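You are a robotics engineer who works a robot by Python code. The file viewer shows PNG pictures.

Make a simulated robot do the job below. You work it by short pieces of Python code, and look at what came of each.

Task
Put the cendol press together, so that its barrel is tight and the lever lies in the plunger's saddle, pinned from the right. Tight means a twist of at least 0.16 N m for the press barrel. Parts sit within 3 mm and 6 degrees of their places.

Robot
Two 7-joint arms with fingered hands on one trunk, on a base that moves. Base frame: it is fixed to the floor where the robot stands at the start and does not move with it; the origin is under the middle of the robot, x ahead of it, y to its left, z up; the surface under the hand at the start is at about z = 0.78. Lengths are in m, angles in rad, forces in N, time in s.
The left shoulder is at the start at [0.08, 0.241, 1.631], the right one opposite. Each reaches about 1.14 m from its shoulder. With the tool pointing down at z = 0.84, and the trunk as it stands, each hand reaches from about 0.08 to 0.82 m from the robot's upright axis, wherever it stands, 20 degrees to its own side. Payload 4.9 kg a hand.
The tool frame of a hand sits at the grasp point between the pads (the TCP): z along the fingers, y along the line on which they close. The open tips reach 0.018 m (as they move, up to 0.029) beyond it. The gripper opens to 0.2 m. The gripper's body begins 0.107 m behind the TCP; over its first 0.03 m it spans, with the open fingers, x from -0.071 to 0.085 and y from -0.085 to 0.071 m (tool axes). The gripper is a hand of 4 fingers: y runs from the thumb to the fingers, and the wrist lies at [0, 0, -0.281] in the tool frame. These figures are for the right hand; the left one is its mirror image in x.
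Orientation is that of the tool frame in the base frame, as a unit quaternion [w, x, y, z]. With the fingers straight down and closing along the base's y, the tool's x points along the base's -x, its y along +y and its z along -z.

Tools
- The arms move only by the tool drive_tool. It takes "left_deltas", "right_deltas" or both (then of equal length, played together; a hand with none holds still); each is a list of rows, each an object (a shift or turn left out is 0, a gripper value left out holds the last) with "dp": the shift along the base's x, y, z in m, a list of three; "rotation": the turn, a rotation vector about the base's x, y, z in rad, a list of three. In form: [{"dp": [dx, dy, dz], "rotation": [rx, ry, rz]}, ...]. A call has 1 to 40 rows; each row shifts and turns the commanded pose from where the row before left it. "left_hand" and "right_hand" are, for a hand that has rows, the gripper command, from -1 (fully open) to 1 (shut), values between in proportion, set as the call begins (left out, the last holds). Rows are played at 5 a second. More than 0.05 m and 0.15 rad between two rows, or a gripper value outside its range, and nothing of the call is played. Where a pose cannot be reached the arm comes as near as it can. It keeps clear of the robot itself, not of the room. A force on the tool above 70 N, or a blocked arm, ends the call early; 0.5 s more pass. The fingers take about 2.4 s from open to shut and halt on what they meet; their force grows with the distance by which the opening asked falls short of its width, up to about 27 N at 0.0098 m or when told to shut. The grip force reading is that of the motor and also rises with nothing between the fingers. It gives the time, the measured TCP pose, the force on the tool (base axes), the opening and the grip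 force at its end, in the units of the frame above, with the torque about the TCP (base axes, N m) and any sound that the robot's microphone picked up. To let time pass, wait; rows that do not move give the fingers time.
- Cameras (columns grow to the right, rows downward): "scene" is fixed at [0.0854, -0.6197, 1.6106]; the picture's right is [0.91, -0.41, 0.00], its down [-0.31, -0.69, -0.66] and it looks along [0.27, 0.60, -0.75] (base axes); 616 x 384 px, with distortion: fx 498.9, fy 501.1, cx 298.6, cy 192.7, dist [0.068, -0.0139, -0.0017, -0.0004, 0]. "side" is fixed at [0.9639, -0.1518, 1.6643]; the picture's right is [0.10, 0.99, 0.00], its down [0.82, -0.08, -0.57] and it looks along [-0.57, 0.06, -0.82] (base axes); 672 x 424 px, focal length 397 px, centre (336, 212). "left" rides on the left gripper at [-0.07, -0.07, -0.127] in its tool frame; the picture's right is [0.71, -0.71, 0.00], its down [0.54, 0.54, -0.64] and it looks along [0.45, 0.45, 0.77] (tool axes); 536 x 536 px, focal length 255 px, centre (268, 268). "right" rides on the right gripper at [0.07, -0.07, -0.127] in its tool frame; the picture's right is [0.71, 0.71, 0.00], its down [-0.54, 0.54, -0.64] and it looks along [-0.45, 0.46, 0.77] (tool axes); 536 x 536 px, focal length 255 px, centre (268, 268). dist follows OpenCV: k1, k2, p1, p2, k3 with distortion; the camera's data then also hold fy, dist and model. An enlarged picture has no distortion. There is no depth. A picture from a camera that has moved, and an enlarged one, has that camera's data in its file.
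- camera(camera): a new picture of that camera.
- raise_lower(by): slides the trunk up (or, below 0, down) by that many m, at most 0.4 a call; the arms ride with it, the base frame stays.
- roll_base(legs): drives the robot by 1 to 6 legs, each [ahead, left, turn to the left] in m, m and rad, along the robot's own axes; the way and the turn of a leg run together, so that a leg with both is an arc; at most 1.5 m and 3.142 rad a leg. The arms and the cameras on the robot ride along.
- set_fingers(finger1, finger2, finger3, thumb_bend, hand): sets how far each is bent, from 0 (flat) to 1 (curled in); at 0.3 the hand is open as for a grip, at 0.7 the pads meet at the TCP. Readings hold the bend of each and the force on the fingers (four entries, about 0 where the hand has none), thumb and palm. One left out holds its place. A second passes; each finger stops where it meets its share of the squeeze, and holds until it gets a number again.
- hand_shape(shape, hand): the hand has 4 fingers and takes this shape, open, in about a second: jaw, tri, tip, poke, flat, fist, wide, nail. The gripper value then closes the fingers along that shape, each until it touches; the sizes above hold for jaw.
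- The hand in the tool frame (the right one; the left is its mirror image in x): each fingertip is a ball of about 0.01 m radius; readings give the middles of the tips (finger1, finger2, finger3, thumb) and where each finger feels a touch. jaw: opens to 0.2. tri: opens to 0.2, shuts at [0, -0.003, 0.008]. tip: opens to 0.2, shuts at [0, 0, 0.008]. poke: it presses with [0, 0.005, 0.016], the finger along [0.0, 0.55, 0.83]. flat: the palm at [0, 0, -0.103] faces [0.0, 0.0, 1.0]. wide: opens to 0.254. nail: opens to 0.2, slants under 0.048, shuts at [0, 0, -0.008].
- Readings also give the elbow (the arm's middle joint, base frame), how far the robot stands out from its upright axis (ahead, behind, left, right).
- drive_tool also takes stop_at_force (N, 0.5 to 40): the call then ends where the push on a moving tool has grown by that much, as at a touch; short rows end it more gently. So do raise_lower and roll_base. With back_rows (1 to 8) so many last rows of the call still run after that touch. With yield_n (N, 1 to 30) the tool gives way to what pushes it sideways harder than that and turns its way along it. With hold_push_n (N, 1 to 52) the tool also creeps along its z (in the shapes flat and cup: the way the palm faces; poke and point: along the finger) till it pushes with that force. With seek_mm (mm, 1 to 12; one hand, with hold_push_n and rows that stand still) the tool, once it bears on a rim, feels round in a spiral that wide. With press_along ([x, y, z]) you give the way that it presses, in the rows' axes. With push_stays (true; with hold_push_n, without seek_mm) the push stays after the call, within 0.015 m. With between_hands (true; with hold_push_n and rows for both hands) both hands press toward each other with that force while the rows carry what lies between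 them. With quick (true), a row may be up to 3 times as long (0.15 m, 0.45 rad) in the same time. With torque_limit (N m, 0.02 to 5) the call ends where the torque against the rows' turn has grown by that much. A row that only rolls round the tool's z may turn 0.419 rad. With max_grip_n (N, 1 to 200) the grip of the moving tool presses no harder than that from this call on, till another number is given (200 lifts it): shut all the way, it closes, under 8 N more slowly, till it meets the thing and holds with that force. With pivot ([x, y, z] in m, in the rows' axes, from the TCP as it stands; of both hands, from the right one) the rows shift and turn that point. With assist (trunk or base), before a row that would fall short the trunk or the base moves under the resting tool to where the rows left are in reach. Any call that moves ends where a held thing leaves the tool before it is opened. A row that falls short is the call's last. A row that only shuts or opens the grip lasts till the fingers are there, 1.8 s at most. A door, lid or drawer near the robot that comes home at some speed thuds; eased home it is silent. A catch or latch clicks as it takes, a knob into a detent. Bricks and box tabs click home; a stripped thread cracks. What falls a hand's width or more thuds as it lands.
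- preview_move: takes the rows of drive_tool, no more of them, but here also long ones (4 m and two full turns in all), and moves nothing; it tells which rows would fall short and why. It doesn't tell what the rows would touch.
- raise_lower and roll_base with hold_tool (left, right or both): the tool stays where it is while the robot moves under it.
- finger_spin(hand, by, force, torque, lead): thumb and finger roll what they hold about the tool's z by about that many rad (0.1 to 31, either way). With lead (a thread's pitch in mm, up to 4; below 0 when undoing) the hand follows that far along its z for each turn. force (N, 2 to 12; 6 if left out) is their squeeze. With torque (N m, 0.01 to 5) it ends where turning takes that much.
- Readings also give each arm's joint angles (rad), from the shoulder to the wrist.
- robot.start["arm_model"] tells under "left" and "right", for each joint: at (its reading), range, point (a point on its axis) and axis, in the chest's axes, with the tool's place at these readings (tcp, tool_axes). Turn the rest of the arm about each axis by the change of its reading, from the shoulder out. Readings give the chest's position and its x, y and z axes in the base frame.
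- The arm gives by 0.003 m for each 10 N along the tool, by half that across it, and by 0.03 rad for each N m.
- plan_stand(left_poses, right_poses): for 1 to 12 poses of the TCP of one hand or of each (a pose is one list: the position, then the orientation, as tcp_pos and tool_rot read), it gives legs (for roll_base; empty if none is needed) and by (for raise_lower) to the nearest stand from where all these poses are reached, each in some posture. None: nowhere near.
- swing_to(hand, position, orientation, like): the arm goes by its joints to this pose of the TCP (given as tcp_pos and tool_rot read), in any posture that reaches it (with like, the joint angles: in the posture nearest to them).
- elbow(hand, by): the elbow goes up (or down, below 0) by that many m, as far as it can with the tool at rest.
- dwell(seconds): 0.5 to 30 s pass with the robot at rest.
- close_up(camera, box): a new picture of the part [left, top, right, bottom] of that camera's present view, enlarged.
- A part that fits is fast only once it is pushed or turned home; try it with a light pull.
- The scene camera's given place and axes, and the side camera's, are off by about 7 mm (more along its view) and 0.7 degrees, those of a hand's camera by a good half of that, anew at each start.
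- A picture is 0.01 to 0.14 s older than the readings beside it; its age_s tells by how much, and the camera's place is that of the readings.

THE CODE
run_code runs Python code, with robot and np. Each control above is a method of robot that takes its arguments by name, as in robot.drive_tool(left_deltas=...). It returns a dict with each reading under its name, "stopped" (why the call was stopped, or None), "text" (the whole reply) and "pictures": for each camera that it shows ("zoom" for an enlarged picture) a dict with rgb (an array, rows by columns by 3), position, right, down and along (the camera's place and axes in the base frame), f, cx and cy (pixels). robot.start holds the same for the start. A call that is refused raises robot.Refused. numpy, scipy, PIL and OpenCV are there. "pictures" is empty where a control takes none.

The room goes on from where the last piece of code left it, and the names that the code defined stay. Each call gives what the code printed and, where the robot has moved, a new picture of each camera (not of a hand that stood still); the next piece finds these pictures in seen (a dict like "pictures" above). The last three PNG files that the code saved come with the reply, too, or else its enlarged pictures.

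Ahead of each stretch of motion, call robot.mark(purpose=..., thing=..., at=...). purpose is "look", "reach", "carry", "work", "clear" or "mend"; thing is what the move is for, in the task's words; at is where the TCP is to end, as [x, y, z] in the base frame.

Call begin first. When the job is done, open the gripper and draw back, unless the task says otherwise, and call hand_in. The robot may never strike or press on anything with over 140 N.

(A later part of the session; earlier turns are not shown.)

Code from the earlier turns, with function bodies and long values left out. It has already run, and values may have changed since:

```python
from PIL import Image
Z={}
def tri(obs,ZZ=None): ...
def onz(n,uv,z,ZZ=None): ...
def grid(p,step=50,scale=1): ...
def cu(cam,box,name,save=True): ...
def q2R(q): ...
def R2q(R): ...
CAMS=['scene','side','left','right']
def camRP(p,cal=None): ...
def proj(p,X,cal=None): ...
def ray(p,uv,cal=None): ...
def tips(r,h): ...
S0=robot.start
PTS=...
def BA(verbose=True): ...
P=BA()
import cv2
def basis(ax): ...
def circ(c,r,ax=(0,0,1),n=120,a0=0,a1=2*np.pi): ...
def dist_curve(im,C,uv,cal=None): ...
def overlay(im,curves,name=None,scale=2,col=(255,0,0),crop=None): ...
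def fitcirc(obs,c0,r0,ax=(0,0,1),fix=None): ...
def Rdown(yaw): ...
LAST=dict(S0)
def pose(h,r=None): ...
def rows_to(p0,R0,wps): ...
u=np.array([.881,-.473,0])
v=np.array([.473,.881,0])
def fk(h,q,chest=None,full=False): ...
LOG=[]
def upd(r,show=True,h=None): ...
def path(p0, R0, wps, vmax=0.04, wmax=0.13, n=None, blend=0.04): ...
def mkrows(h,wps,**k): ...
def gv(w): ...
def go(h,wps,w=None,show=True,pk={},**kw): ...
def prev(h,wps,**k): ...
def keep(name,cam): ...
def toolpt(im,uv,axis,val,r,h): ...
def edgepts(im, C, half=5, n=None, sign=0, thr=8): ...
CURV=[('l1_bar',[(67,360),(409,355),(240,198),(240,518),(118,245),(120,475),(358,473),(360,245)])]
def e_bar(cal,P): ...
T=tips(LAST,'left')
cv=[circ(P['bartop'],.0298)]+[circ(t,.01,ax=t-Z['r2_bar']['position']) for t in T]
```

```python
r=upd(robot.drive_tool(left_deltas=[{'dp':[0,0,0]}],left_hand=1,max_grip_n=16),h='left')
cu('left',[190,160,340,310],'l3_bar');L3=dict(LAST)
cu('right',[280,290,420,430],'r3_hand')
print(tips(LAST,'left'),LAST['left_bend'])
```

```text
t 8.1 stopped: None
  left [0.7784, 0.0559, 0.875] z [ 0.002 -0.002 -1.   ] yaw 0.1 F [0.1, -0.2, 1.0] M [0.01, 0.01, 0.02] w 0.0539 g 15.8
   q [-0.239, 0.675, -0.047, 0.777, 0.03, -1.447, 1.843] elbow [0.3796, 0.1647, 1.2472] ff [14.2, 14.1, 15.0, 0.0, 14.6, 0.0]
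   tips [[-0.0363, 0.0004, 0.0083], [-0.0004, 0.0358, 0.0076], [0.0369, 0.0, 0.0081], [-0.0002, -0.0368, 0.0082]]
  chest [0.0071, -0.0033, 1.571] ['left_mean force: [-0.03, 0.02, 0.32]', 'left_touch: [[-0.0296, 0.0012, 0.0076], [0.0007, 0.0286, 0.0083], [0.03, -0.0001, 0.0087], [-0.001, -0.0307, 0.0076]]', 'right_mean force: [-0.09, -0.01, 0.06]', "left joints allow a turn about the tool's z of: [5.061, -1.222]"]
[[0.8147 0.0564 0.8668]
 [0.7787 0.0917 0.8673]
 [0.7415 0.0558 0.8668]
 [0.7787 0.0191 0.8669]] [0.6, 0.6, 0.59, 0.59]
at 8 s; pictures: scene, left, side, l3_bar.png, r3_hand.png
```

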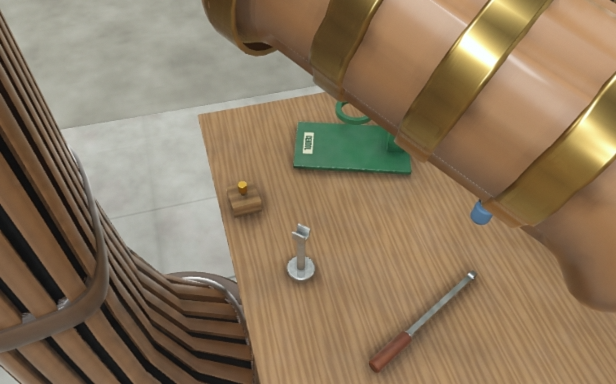

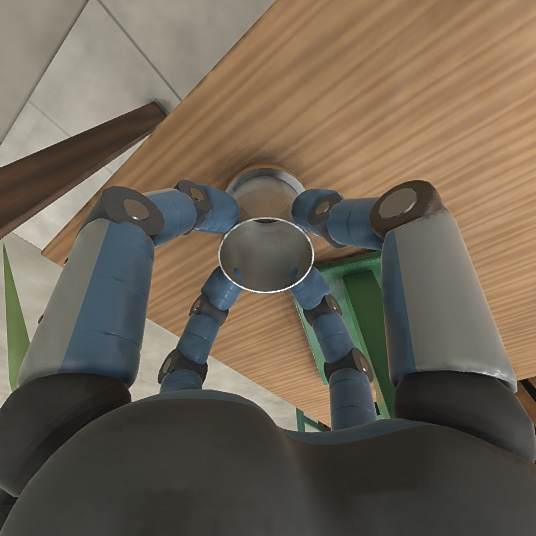

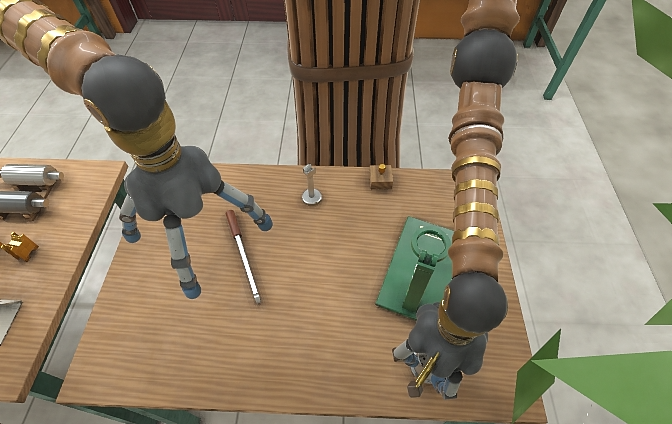

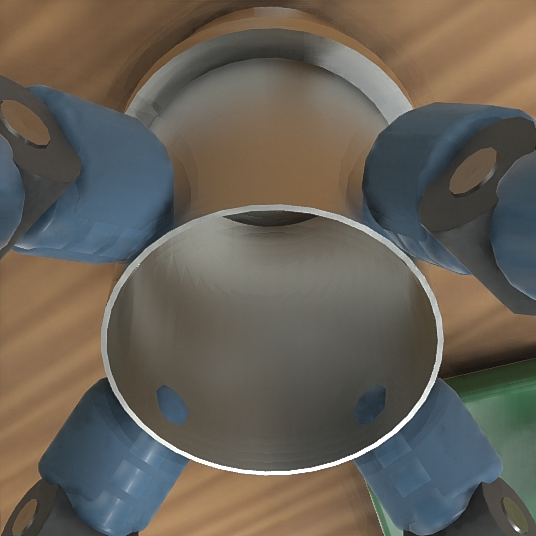

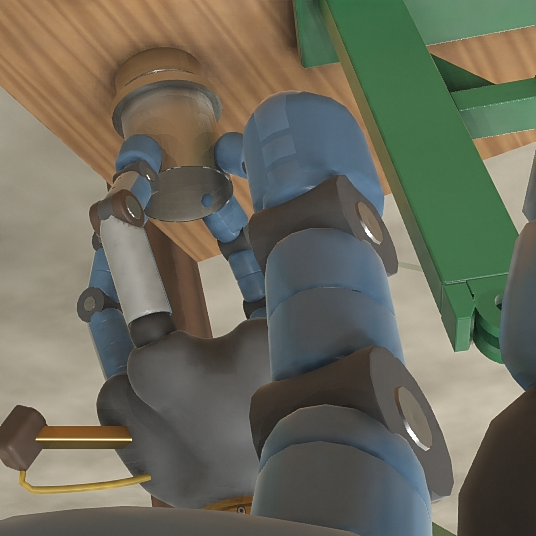

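```python
keep('l3','left')
p,R=pose('left')
for nm,a,b in [('th mid',(398,203),(131,212)),('th dist',(322,208),(152,176))]:
    print(nm)
    for off in (.010,.012,.014):
        print(off,toolpt('l3',a,0,-off,L3,'left'),toolpt('r3_hand',b,0,off,L3,'left'))
for off in (.010,.012,.014):
    print('f1',toolpt('l3',(136,209),1,-off,L3,'left'),toolpt('l3',(199,194),1,-off,L3,'left'),toolpt('r3_hand',(91,305),1,-off,L3,'left'))
cu('left',[350,160,470,280],'l3_kn')
cu('left',[60,160,240,340],'l3_kn2')
# post dimensions
print('post top corners',[toolpt('s_fork',uv,2,z,dict(left_tcp_pos=[0,0,0],left_tool_rot=[1,0,0,0]),'left') for uv,z in []])
HC=P['holeR']+.015*v
def onv(im,uv,vv):
    o,d=ray(im,uv);X=o+d*((HC+vv*v-o)@v)/(d@v);return np.array([(X-HC)@u,(X-HC)@v,X[2]-HC[2]])
for nm,uv in [('post top front',(247,207)),('post top back',(368,209)),('cheek top',(309,141)),('cheek front',(270,175)),('cheek back',(346,177)),('stop top back',(378,170)),('hole l',(295,176)),('hole r',(322,176))]:
    print(nm,onv('s_fork',uv,-.015))
```

```text
th mid
0.01 [-0.01   -0.0757 -0.0436] [ 0.01   -0.0779 -0.0518]
0.012 [-0.012  -0.0756 -0.0463] [ 0.012  -0.081  -0.0541]
0.014 [-0.014  -0.0755 -0.049 ] [ 0.014  -0.0841 -0.0564]
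th dist
0.01 [-0.01   -0.0494 -0.0107] [ 0.01   -0.0504 -0.0159]
0.012 [-0.012  -0.0502 -0.0145] [ 0.012  -0.0536 -0.0184]
0.014 [-0.014  -0.0509 -0.0183] [ 0.014  -0.0569 -0.021 ]
f1 [-0.0736 -0.01   -0.0439] [-0.0567 -0.01   -0.005 ] [-0.0737 -0.01   -0.0468]
f1 [-0.0735 -0.012  -0.0465] [-0.0571 -0.012  -0.0089] [-0.0722 -0.012  -0.0481]
f1 [-0.0734 -0.014  -0.0491] [-0.0575 -0.014  -0.0127] [-0.0707 -0.014  -0.0494]
post top corners []
post top front [-0.0178 -0.015  -0.0137]
post top back [ 0.0217 -0.015  -0.0123]
cheek top [-0.002  -0.015   0.0133]
cheek front [-0.0124 -0.015  -0.0006]
cheek back [ 0.0123 -0.015  -0.    ]
stop top back [ 0.0221 -0.015   0.0033]
hole l [-0.0042 -0.015  -0.0005]
hole r [ 0.0045 -0.015  -0.0001]
at 8 s; pictures: l3_kn.png, l3_kn2.png
```

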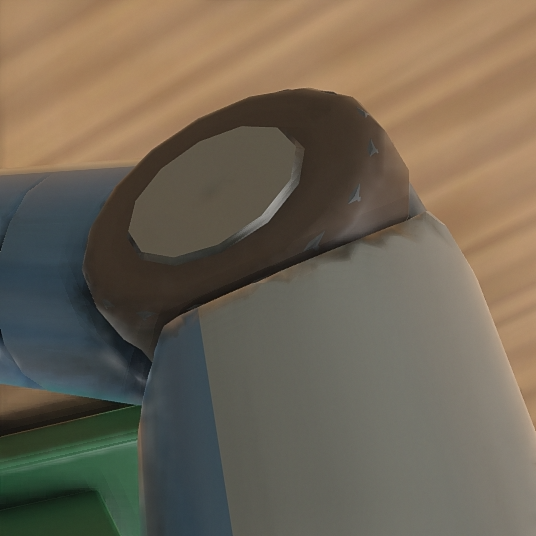

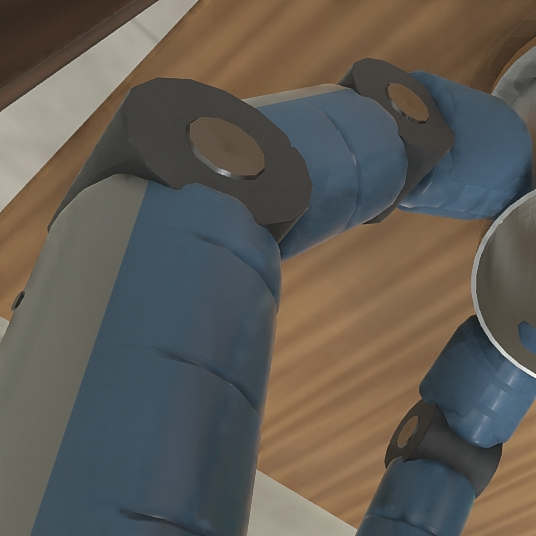

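```python
RING=np.array([.5455,.1008,.9057])
robot.mark(purpose='carry',thing='press barrel',at=[.5455,.1008,.985])
upd(robot.raise_lower(by=.13),h='left')
wps=[([.70,.145,1.03],Rdown(.35)),([.60,.16,1.03],Rdown(.7)),([RING[0],RING[1],1.018],Rdown(.95))]
prev('left',wps,vmax=.035)
pp=path(*pose('left'),wps,vmax=.035)
print([round(float(np.linalg.norm(p[:2]-HC[:2])),3) for p,_ in pp],[round(float(p[2]),3) for p,_ in pp])
```

```text
t 9.7 stopped: the held thing left the tool; the commanded pose is now the measured one
  left [0.781, 0.055, 0.9534] z [ 0.002 -0.002 -1.   ] yaw -0.0 F [0.5, 0.0, -0.5] M [-0.01, 0.03, 0.0] w 0.0382 g 15.9
   q [-0.234, 0.668, -0.056, 0.813, 0.035, -1.473, 1.847] elbow [0.3803, 0.1657, 1.3193] ff [0.0, 0.0, 0.0, 0.0, 0.0, 0.0]
   tips [[-0.0124, -0.0017, -0.0014], [0.0, 0.012, -0.0014], [0.0116, -0.0015, -0.0016], [0.0004, -0.0154, 0.0004]]
  chest [0.0081, -0.0032, 1.6426] ['heard: thud']
every row is in reach
left fingertips at the last pose, as now bent (base frame): [[0.551, 0.111, 1.018], [0.535, 0.108, 1.018], [0.538, 0.093, 1.018], [0.556, 0.093, 1.016]]
[0.143, 0.131, 0.118, 0.111, 0.108, 0.103, 0.1, 0.101, 0.101, 0.097, 0.099, 0.1] [0.958, 0.971, 0.988, 1.006, 1.02, 1.028, 1.03, 1.029, 1.027, 1.023, 1.019, 1.018]
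at 10 s; pictures: scene, right, left, side
```

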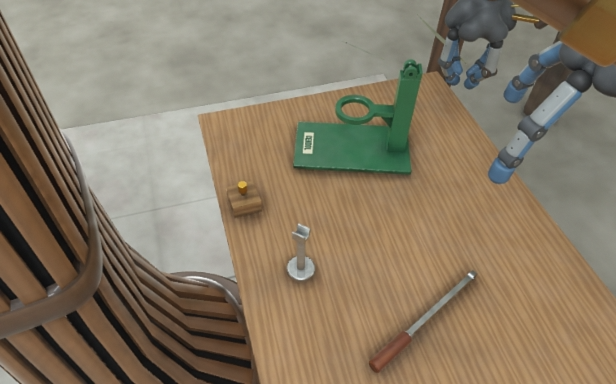

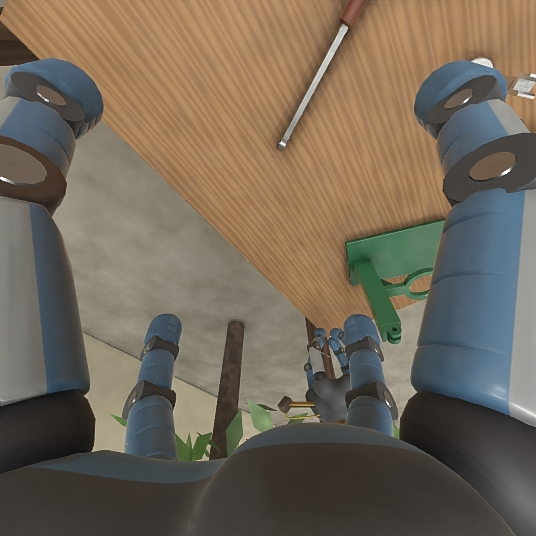

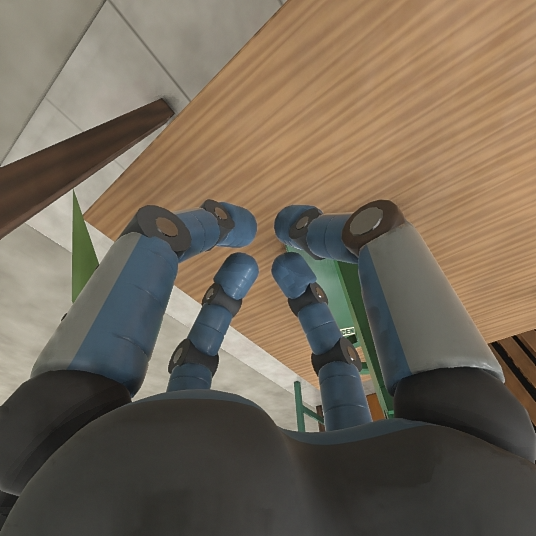

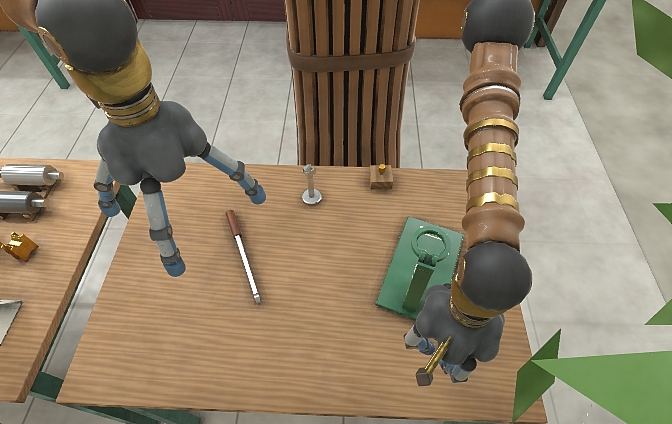

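```python
print(LOG[-1]['text'])
for c in CAMS: keep('m_'+c,c)
for c in ['scene','side','left']:
    Image.fromarray(cv2.resize(seen[c]['rgb'],None,fx=2,fy=2,interpolation=cv2.INTER_CUBIC)).save('m_'+c+'.png')
```

```text
time_s: 9.7
left_tcp_pos: [0.781, 0.055, 0.9534]
left_tool_rot: [0.001, 0.0, 1.0, -0.001]
left_contact_force: [0.5, 0.0, -0.5]
left_moment: [-0.01, 0.03, 0.0]
left_grip_width: 0.0382
left_grasp_force: 15.9
left_shape: jaw
left_bend: [0.72, 0.72, 0.72, 0.64]
left_finger forces: [0.0, 0.0, 0.0, 0.0, 0.0, 0.0]
left_fingertips: [[-0.0124, -0.0017, -0.0014], [0.0, 0.012, -0.0014], [0.0116, -0.0015, -0.0016], [0.0004, -0.0154, 0.0004]]
left_joint angles: [-0.234, 0.668, -0.056, 0.813, 0.035, -1.473, 1.847]
left_elbow: [0.3803, 0.1657, 1.3193]
right_tcp_pos: [0.5831, -0.3481, 1.1785]
right_tool_rot: [0.0, 0.001, 1.0, 0.001]
right_contact_force: [-0.6, 0.5, 0.4]
right_moment: [0.02, 0.02, 0.02]
right_grip_width: 0.2001
right_grasp_force: 0.0
right_shape: jaw
right_bend: [0.3, 0.3, 0.3, 0.3]
right_finger forces: [0.0, 0.0, 0.1, 0.0, 0.0, 0.0]
right_fingertips: [[0.1091, 0.0, 0.0079], [-0.0003, 0.1088, 0.0078], [-0.109, 0.0001, 0.0076], [-0.0002, -0.1098, 0.008]]
right_joint angles: [1.187, 1.342, -1.827, 1.991, 1.251, -1.435, -0.714]
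right_elbow: [0.2801, -0.6274, 1.5286]
trunk travel left (down, up): [-0.661, 0.179]
robot x, y, heading: [-0.0012, -0.0008, -0.003]
stands out: [0.873, 0.3, 0.331, 0.714]
chest position: [0.0081, -0.0032, 1.6426]
chest axes: [[1.0, 0.0, -0.0052], [0.0, 1.0, 0.0022], [0.0052, -0.0022, 1.0]]
heard: thud
stopped: the held thing left the tool; the commanded pose is now the measured one
at 10 s; pictures: m_scene.png, m_side.png, m_left.png
```

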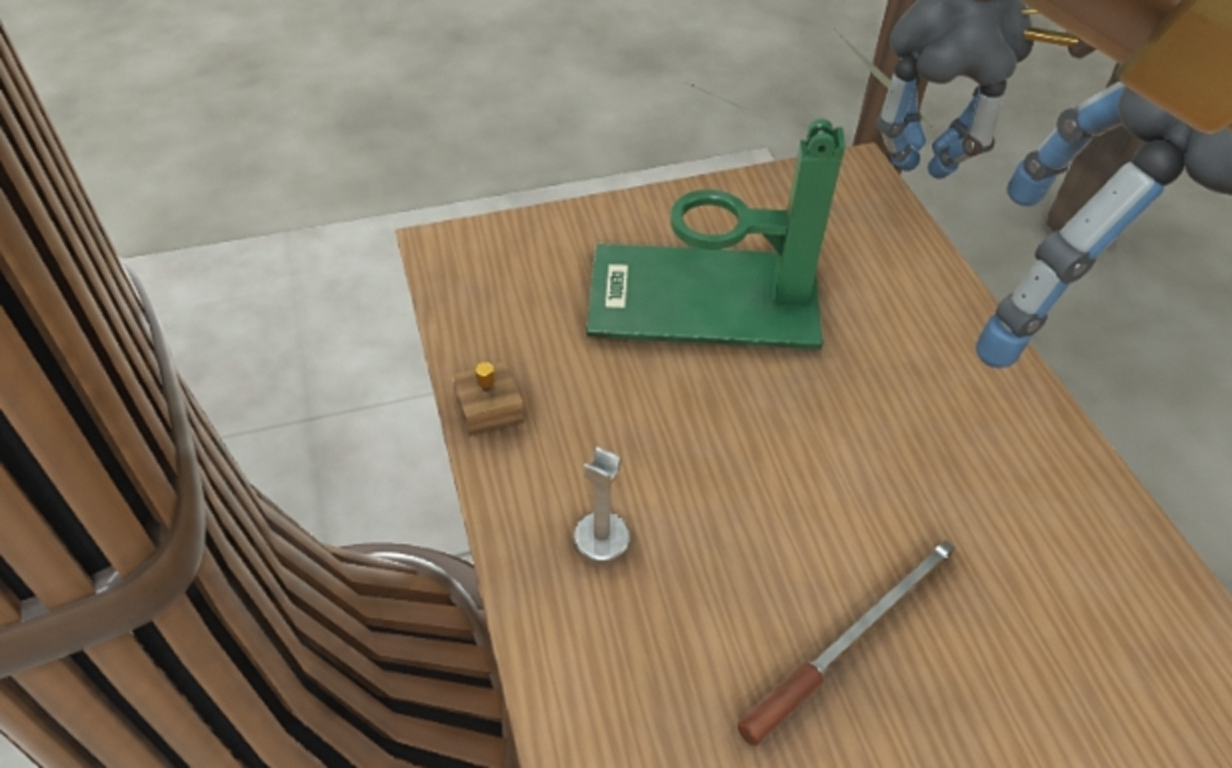

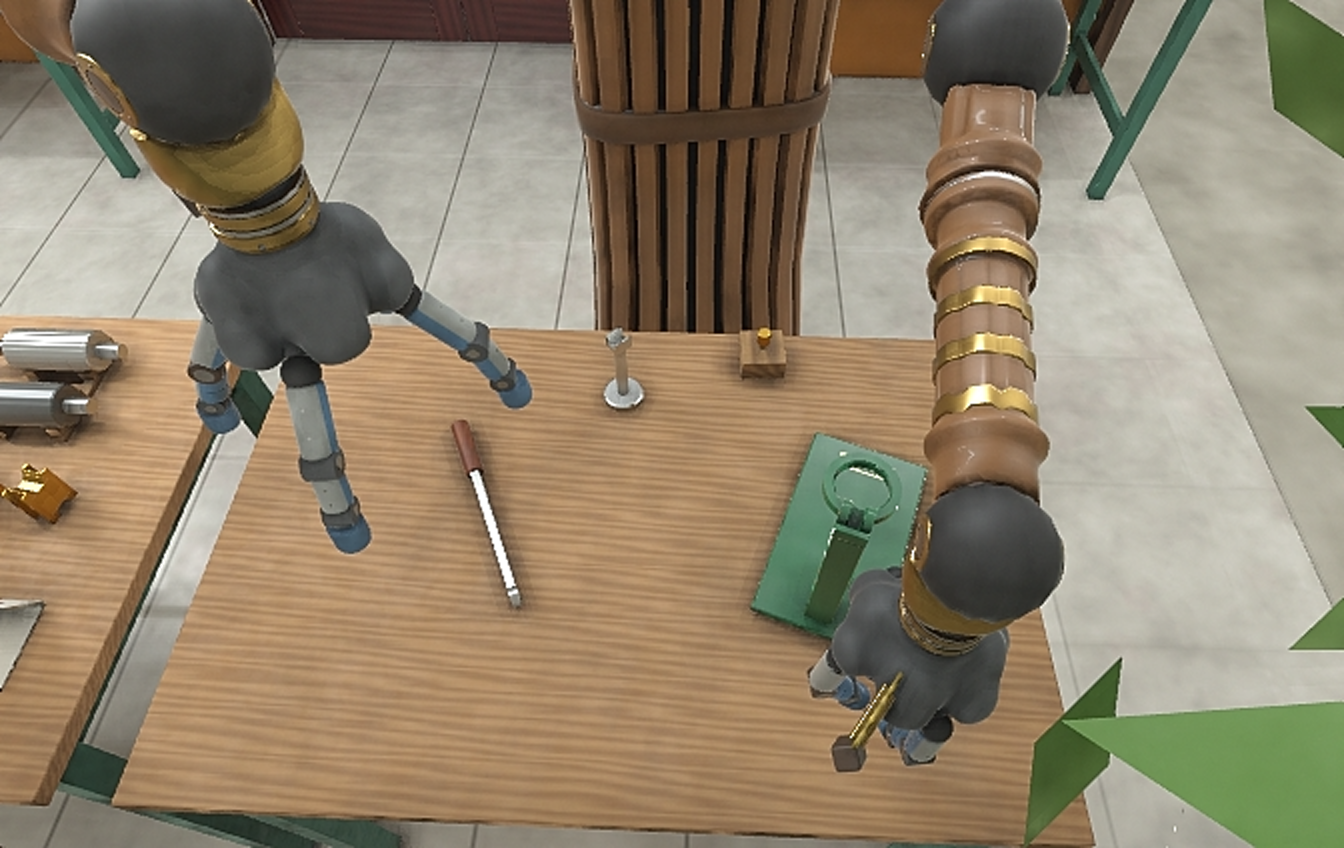

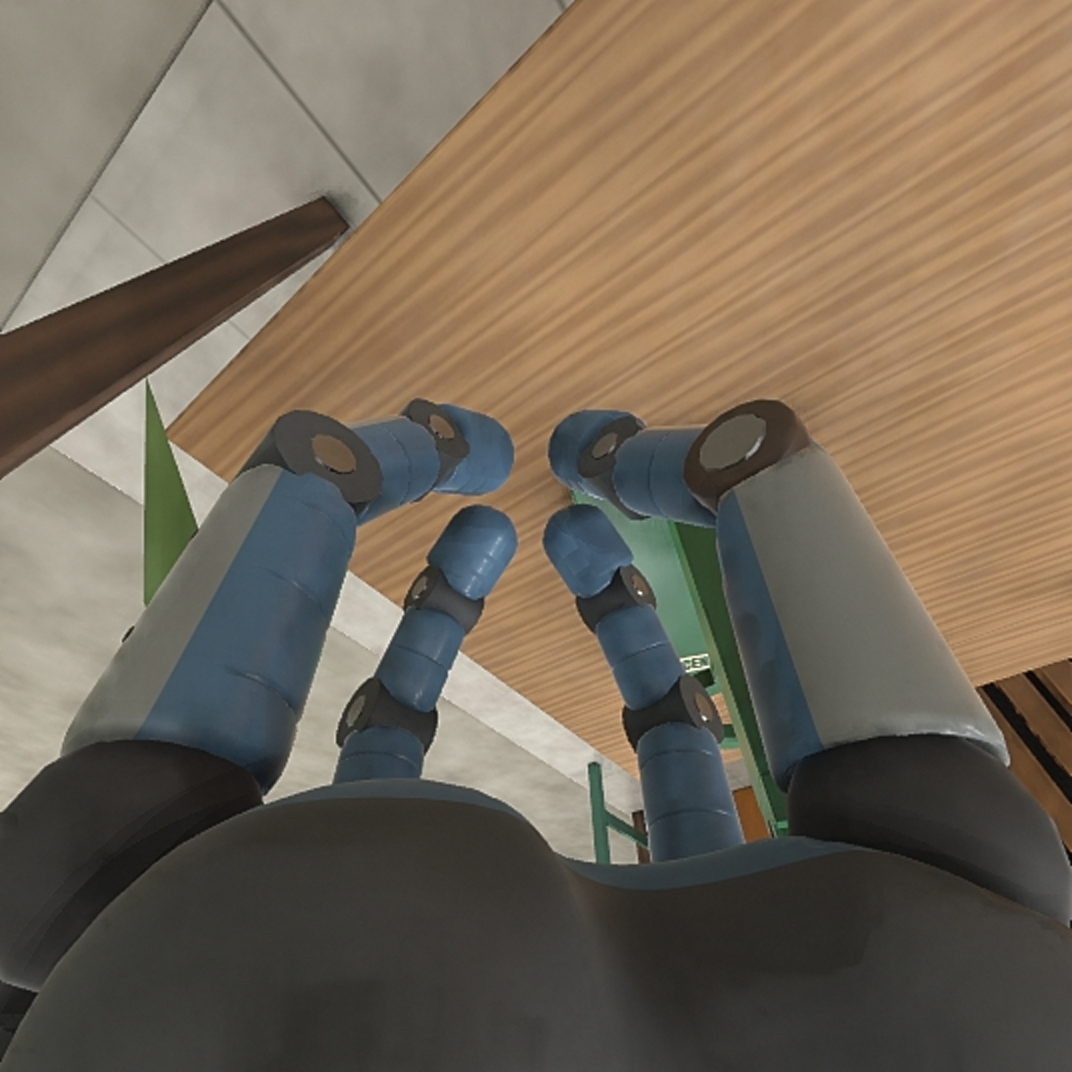

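```python
ims=[]
for c in CAMS:
    r=robot.camera(camera=c);p=r['pictures'][c];p['cam']=c;Z['m2_'+c]=p
print(r['text'][:300])
for c in ['scene','side']:
    a=cv2.GaussianBlur(S0['pictures'][c]['rgb'].astype(np.float32),(0,0),1);b=cv2.GaussianBlur(Z['m2_'+c]['rgb'].astype(np.float32),(0,0),1)
    b*=np.median(a/(b+1e-3),axis=(0,1))
    d=np.clip(np.abs(a-b).max(2)*6,0,255).astype(np.uint8)
    Image.fromarray(cv2.resize(d,None,fx=2,fy=2)).save('diff_'+c+'.png')
Image.fromarray(cv2.resize(Z['m2_right']['rgb'],None,fx=2,fy=2,interpolation=cv2.INTER_CUBIC)).save('m_right.png')
```

```text
taken
at 12 s; pictures: diff_scene.png, diff_side.png, m_right.png
```

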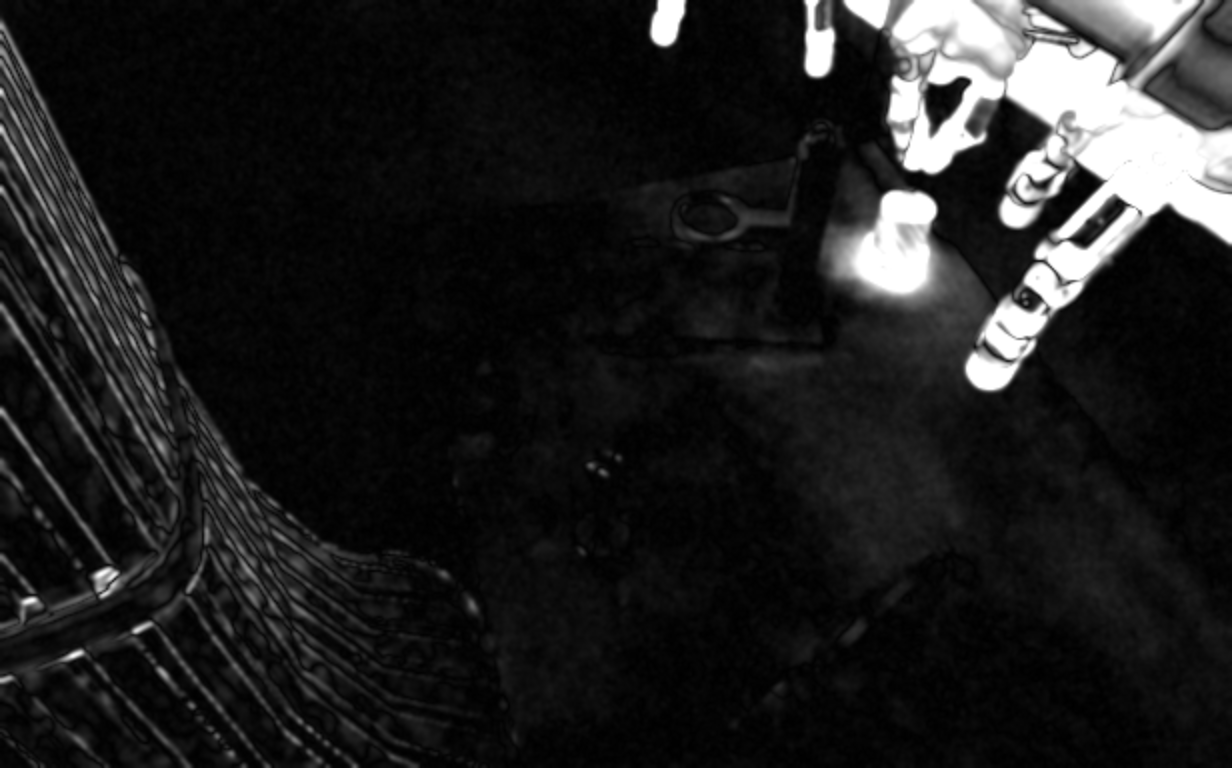

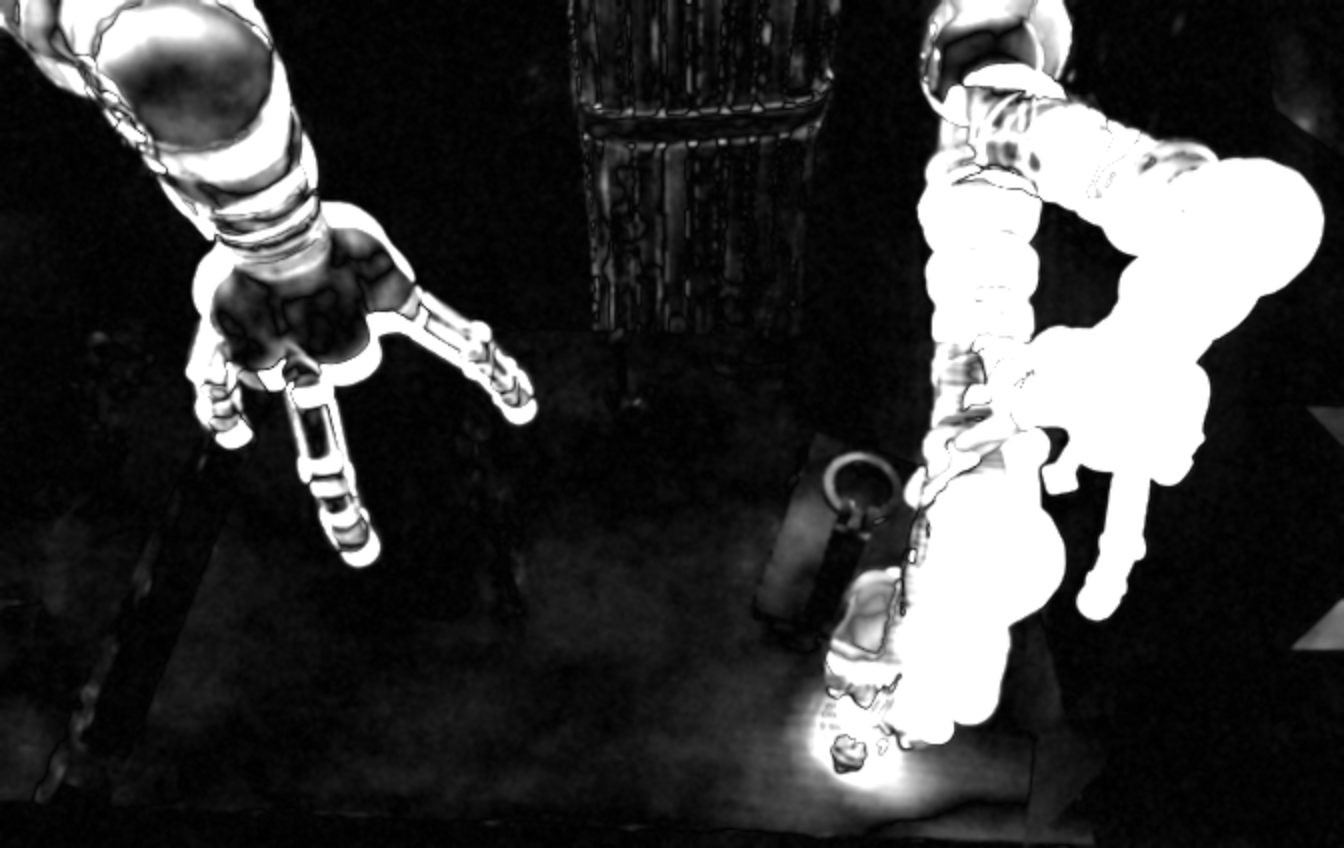

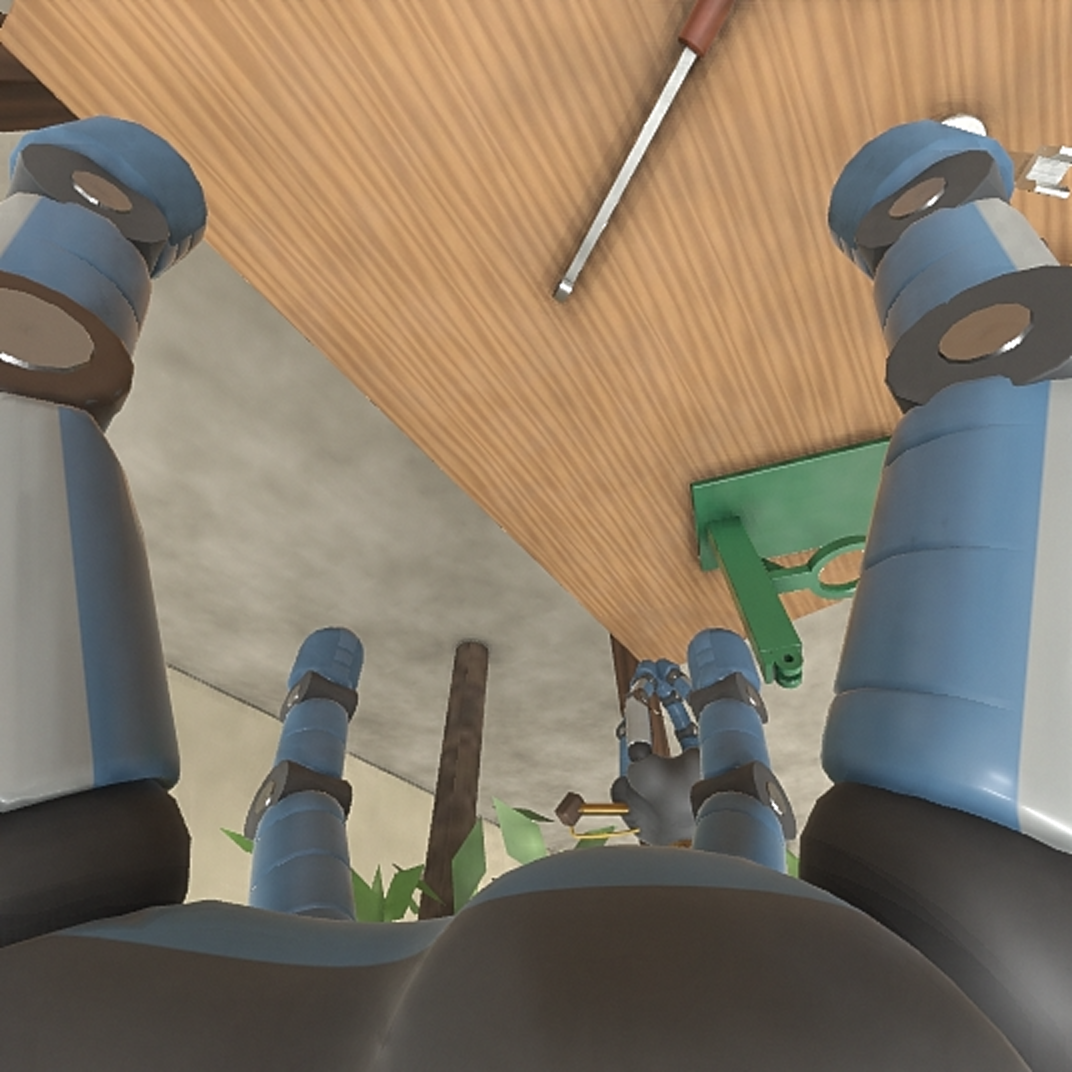

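```python
import time
time.sleep(4)
r=robot.camera(camera='left');p=r['pictures']['left'];p['cam']='left';Z['m3_left']=p
cu('left',[0,0,290,290],'m3_a')
cu('left',[130,250,400,470],'m3_b')
cu('right',[0,100,330,430],'m3_c')
```

```text
at 12 s; pictures: m3_a.png, m3_b.png, m3_c.png
```

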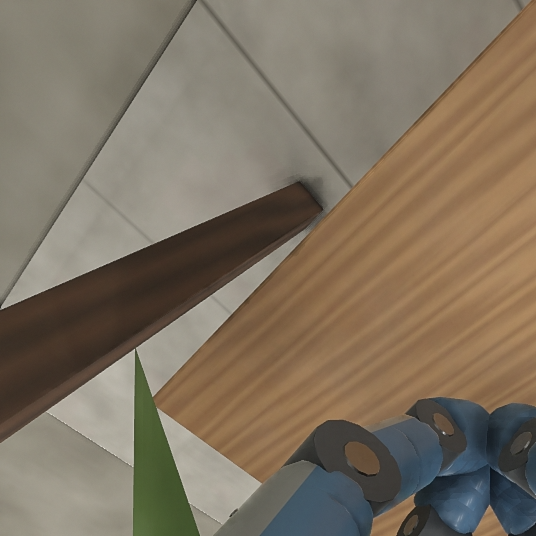

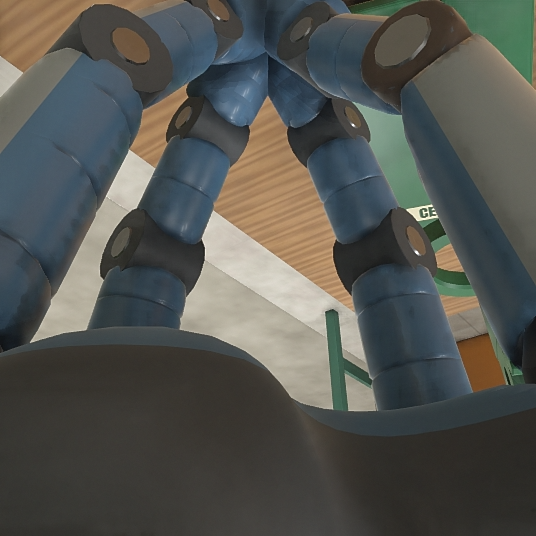

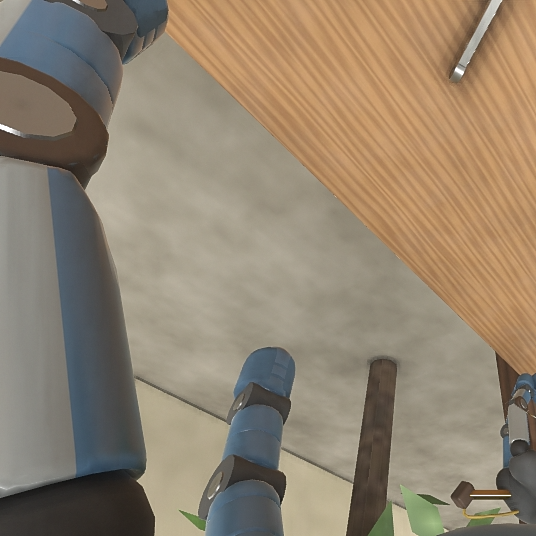

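```python
def projfull(p,X):
    R,o=camRP(p);d=(X-o)@R;x=d[...,0]/d[...,2];y=d[...,1]/d[...,2]
    if 'dist' in p:
        k1,k2,p1,p2,k3=p['dist'];r2=x*x+y*y;r2c=np.minimum(r2,2);s=1+k1*r2c+k2*r2c**2
        x,y=x*s+2*p1*x*y+p2*(r2+2*x*x),y*s+p1*(r2+2*y*y)+2*p2*x*y
    U=p['cx']+p['f']*x;V=p['cy']+p.get('fy',p['f'])*y
    U[d[...,2]<=0.01]=-1e4
    return U,V
def topview(im,z=0.,xr=(-1,2.2),yr=(-1.6,1.6),res=.005):
    p=Z[im];xs=np.arange(xr[1],xr[0],-res);ys=np.arange(yr[1],yr[0],-res)
    X=np.stack(np.broadcast_arrays(xs[:,None],ys[None,:],np.array(z)),-1)
    U,V=projfull(p,X);I=cv2.remap(p['rgb'],(U-.5).astype(np.float32),(V-.5).astype(np.float32),cv2.INTER_LINEAR)
    f=lambda x,y:(int((yr[1]-y)/res),int((xr[1]-x)/res))
    for x in np.arange(np.ceil(xr[0]*2)/2,xr[1],.5):
        for y in np.arange(np.ceil(yr[0]*2)/2,yr[1],.5):
            cv2.circle(I,f(x,y),2,(255,255,0),-1);cv2.putText(I,'%.1f,%.1f'%(x,y),f(x,y),0,.3,(255,255,0))
    cv2.polylines(I,[np.array([f(*c[:2]) for c in TABLE])],True,(255,0,0),1)
    return I
tFR=onz('d_tc3',(138,314),.7775);tNR=P['tNL']+tFR-P['tFL']
TABLE=[P['tNL'],P['tFL'],tFR,tNR];print(TABLE)
print('post foot',onz('m3_a',(303,181),0),onz('m3_a',(323,210),0),'tree',onz('m3_c',(382,360),0))
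Image.fromarray(np.vstack([np.hstack([topview('m2_scene'),topview('m2_side')]),np.hstack([topview('m3_left'),topview('m2_right')])])).save('o1.png')
```

```text
[array([0.2524, 0.3687, 0.7767]), array([0.9046, 0.2745, 0.7768]), array([ 0.7635, -0.7099,  0.7775]), array([ 0.1113, -0.6156,  0.7774])]
post foot [1.0251 0.3284 0.    ] [0.9719 0.3436 0.    ] tree [1.8764 0.5869 0.    ]
at 12 s; pictures: o1.png
```

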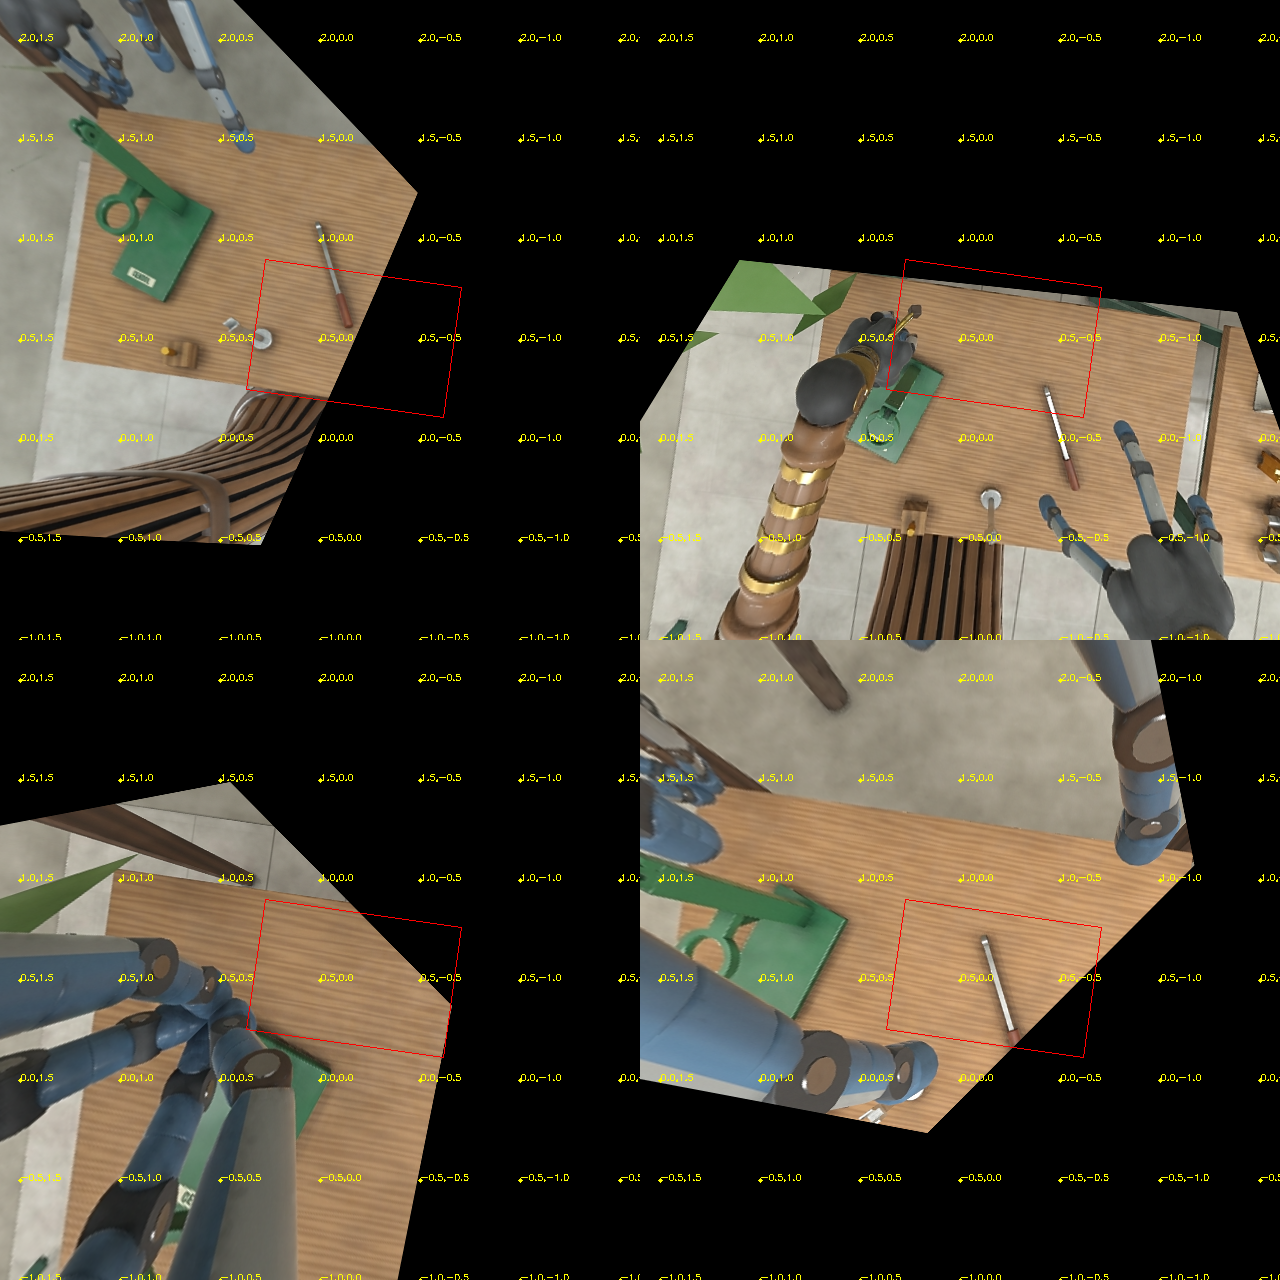

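```python
wps=[([.76,.13,1.06],Rdown(-.15)),([.68,.36,1.06],Rdown(-.9)),([.56,.58,1.0],Rdown(-1.75))]
wps2=wps+[([.48,.68,.92],Rdown(-2.8)),([.42,.72,.87],Rdown(-3.6))]
prev('left',wps2,vmax=.045,wmax=.14)
robot.mark(purpose='mend',thing='press barrel',at=[.56,.58,1.0])
go('left',wps,w=.2,pk=dict(vmax=.045,wmax=.14))
keep('k1','left')
Image.fromarray(cv2.resize(seen['left']['rgb'],None,fx=2,fy=2,interpolation=cv2.INTER_CUBIC)).save('o1.png') if False else None
```

```text
every row is in reach
left fingertips at the last pose, as now bent (base frame): [[0.409, 0.726, 0.861], [0.413, 0.712, 0.86], [0.427, 0.717, 0.861], [0.422, 0.729, 0.861]]
t 16.0 stopped: None
  left [0.5576, 0.5805, 1.0007] z [-0.0015 -0.0013 -1.    ] yaw -100.1 F [0.7, 0.5, -1.7] M [-0.02, -0.01, 0.0] w 0.1999 g 0.0
   q [0.719, 0.302, -0.124, 1.503, 0.04, -1.801, -0.77] elbow [0.2106, 0.3532, 1.2301] ff [0.1, 0.0, 0.1, 0.0, 0.0, 0.0]
   tips [[-0.1083, -0.0006, 0.0081], [0.0001, 0.1096, 0.0075], [0.1097, -0.0006, 0.0078], [0.0005, -0.1103, 0.0082]]
  chest [0.0057, 0.0001, 1.6422] ["left joints allow a turn about the tool's z of: [2.443, -4.014]"]
at 16 s; pictures: scene, left, side
```

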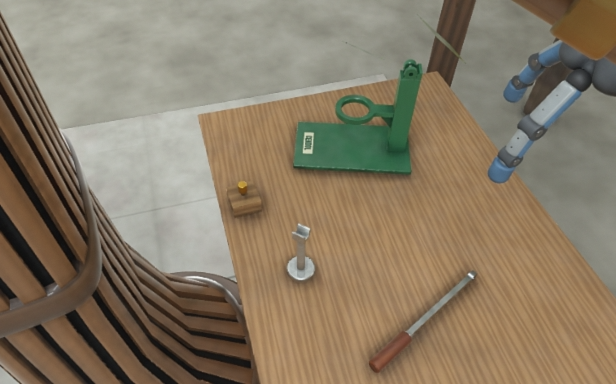

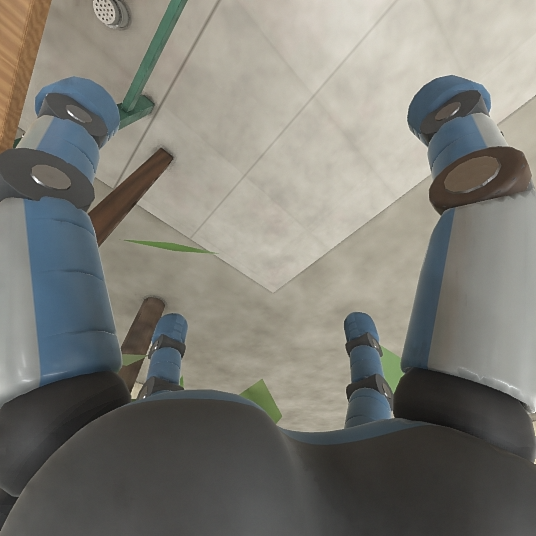

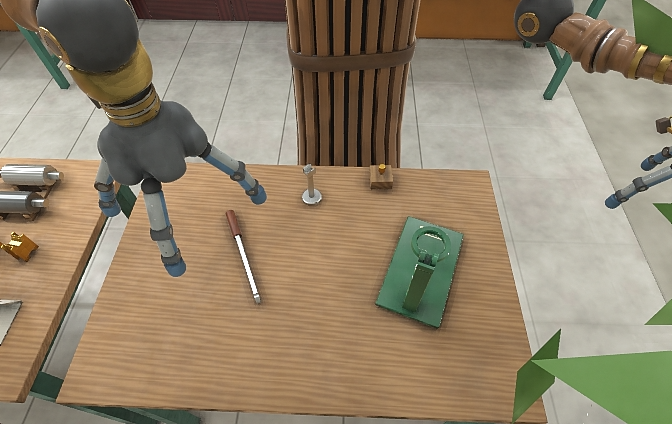

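```python
cu('left',[65,0,155,90],'k1_bar')
cu('left',[0,0,230,230],'k1_leg')
print(onz('k1',(106,12),.096),onz('k1',(106,12),.03),onz('k1',(118,16),.0))
print(Z['k1']['position'])
Image.fromarray(topview('k1',0,(-.3,1.5),(-.5,1.3),.0025)).save('o1.png')
```

```text
[1.2242 0.233  0.096 ] [1.2493 0.2497 0.03  ] [1.2315 0.2403 0.    ]
[ 0.8487 -0.0147  1.0807]
at 16 s; pictures: k1_bar.png, k1_leg.png, o1.png
```

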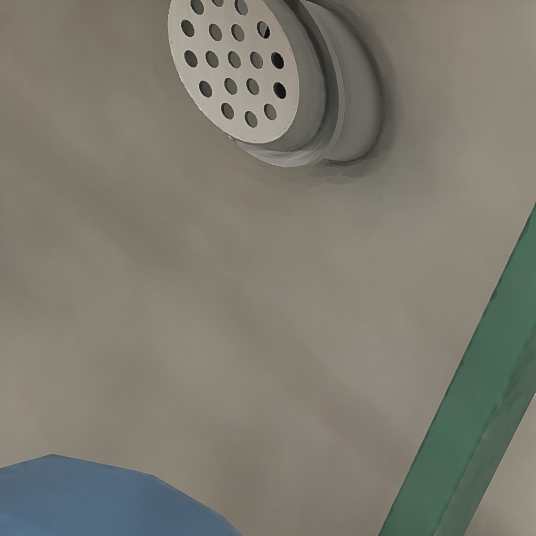

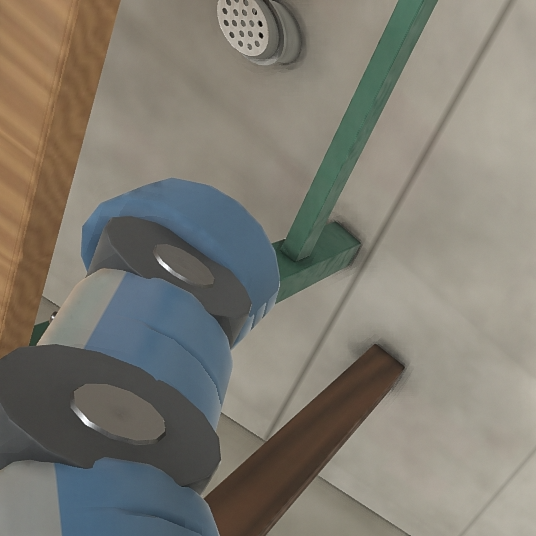

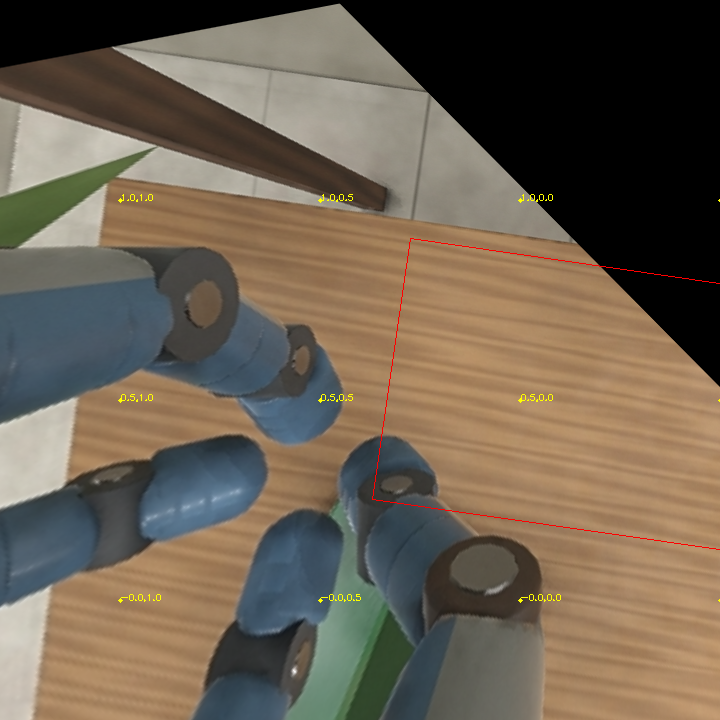

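```python
keep('k1','left');K1=dict(LAST)
print(Z['k1']['position'])
top=[('k1_bar',[(168,25),(299,100),(265,143),(190,92),(215,123),(290,52),(265,8),(285,134)])]
print(fitcirc(top,onz('k1_bar',(234,57),.096),.029,fix={3:.029}))
x,e=fitcirc(top,onz('k1_bar',(234,57),.096),.029,fix={2:.096});print(x,e)
c=x[:2]
overlay('k1_bar',[circ([*c,.096],x[3]),circ([*c,.0615],.0355),circ([*c,.0675],.0355),circ([*c,0],.0298)],'o2')
for nm,uv in [('foot a',(360,241)),('foot b',(352,264)),('foot c',(336,222)),('post',(376,344)),('post',(405,367))]: print(nm,onz('k1_leg',uv,0))
for z in (.1,.15,.2,.25): print(z,onz('k1_leg',(297,258),z),onz('k1_leg',(418,0),z))
Image.fromarray(topview('k1',0,(-.3,1.5),(-.5,1.3),.0025)).save('o1.png')
```

```text
[0.4776 0.5244 1.1254]
(array([0.666 , 0.0827, 0.076 , 0.029 ]), np.float64(1.7))
[0.6624 0.0912 0.096  0.0284] 1.7
foot a [0.8333 0.2607 0.    ]
foot b [0.8722 0.2605 0.    ]
foot c [0.8298 0.2211 0.    ]
post [0.9694 0.3353 0.    ]
post [0.9777 0.392  0.    ]
0.1 [0.8756 0.2144 0.1   ] [0.5215 0.26   0.1   ]
0.15 [0.8561 0.2296 0.15  ] [0.5192 0.2729 0.15  ]
0.2 [0.8366 0.2448 0.2   ] [0.517  0.2858 0.2   ]
0.25 [0.8172 0.2599 0.25  ] [0.5148 0.2988 0.25  ]
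at 16 s; pictures: o2.png, o1.png
```

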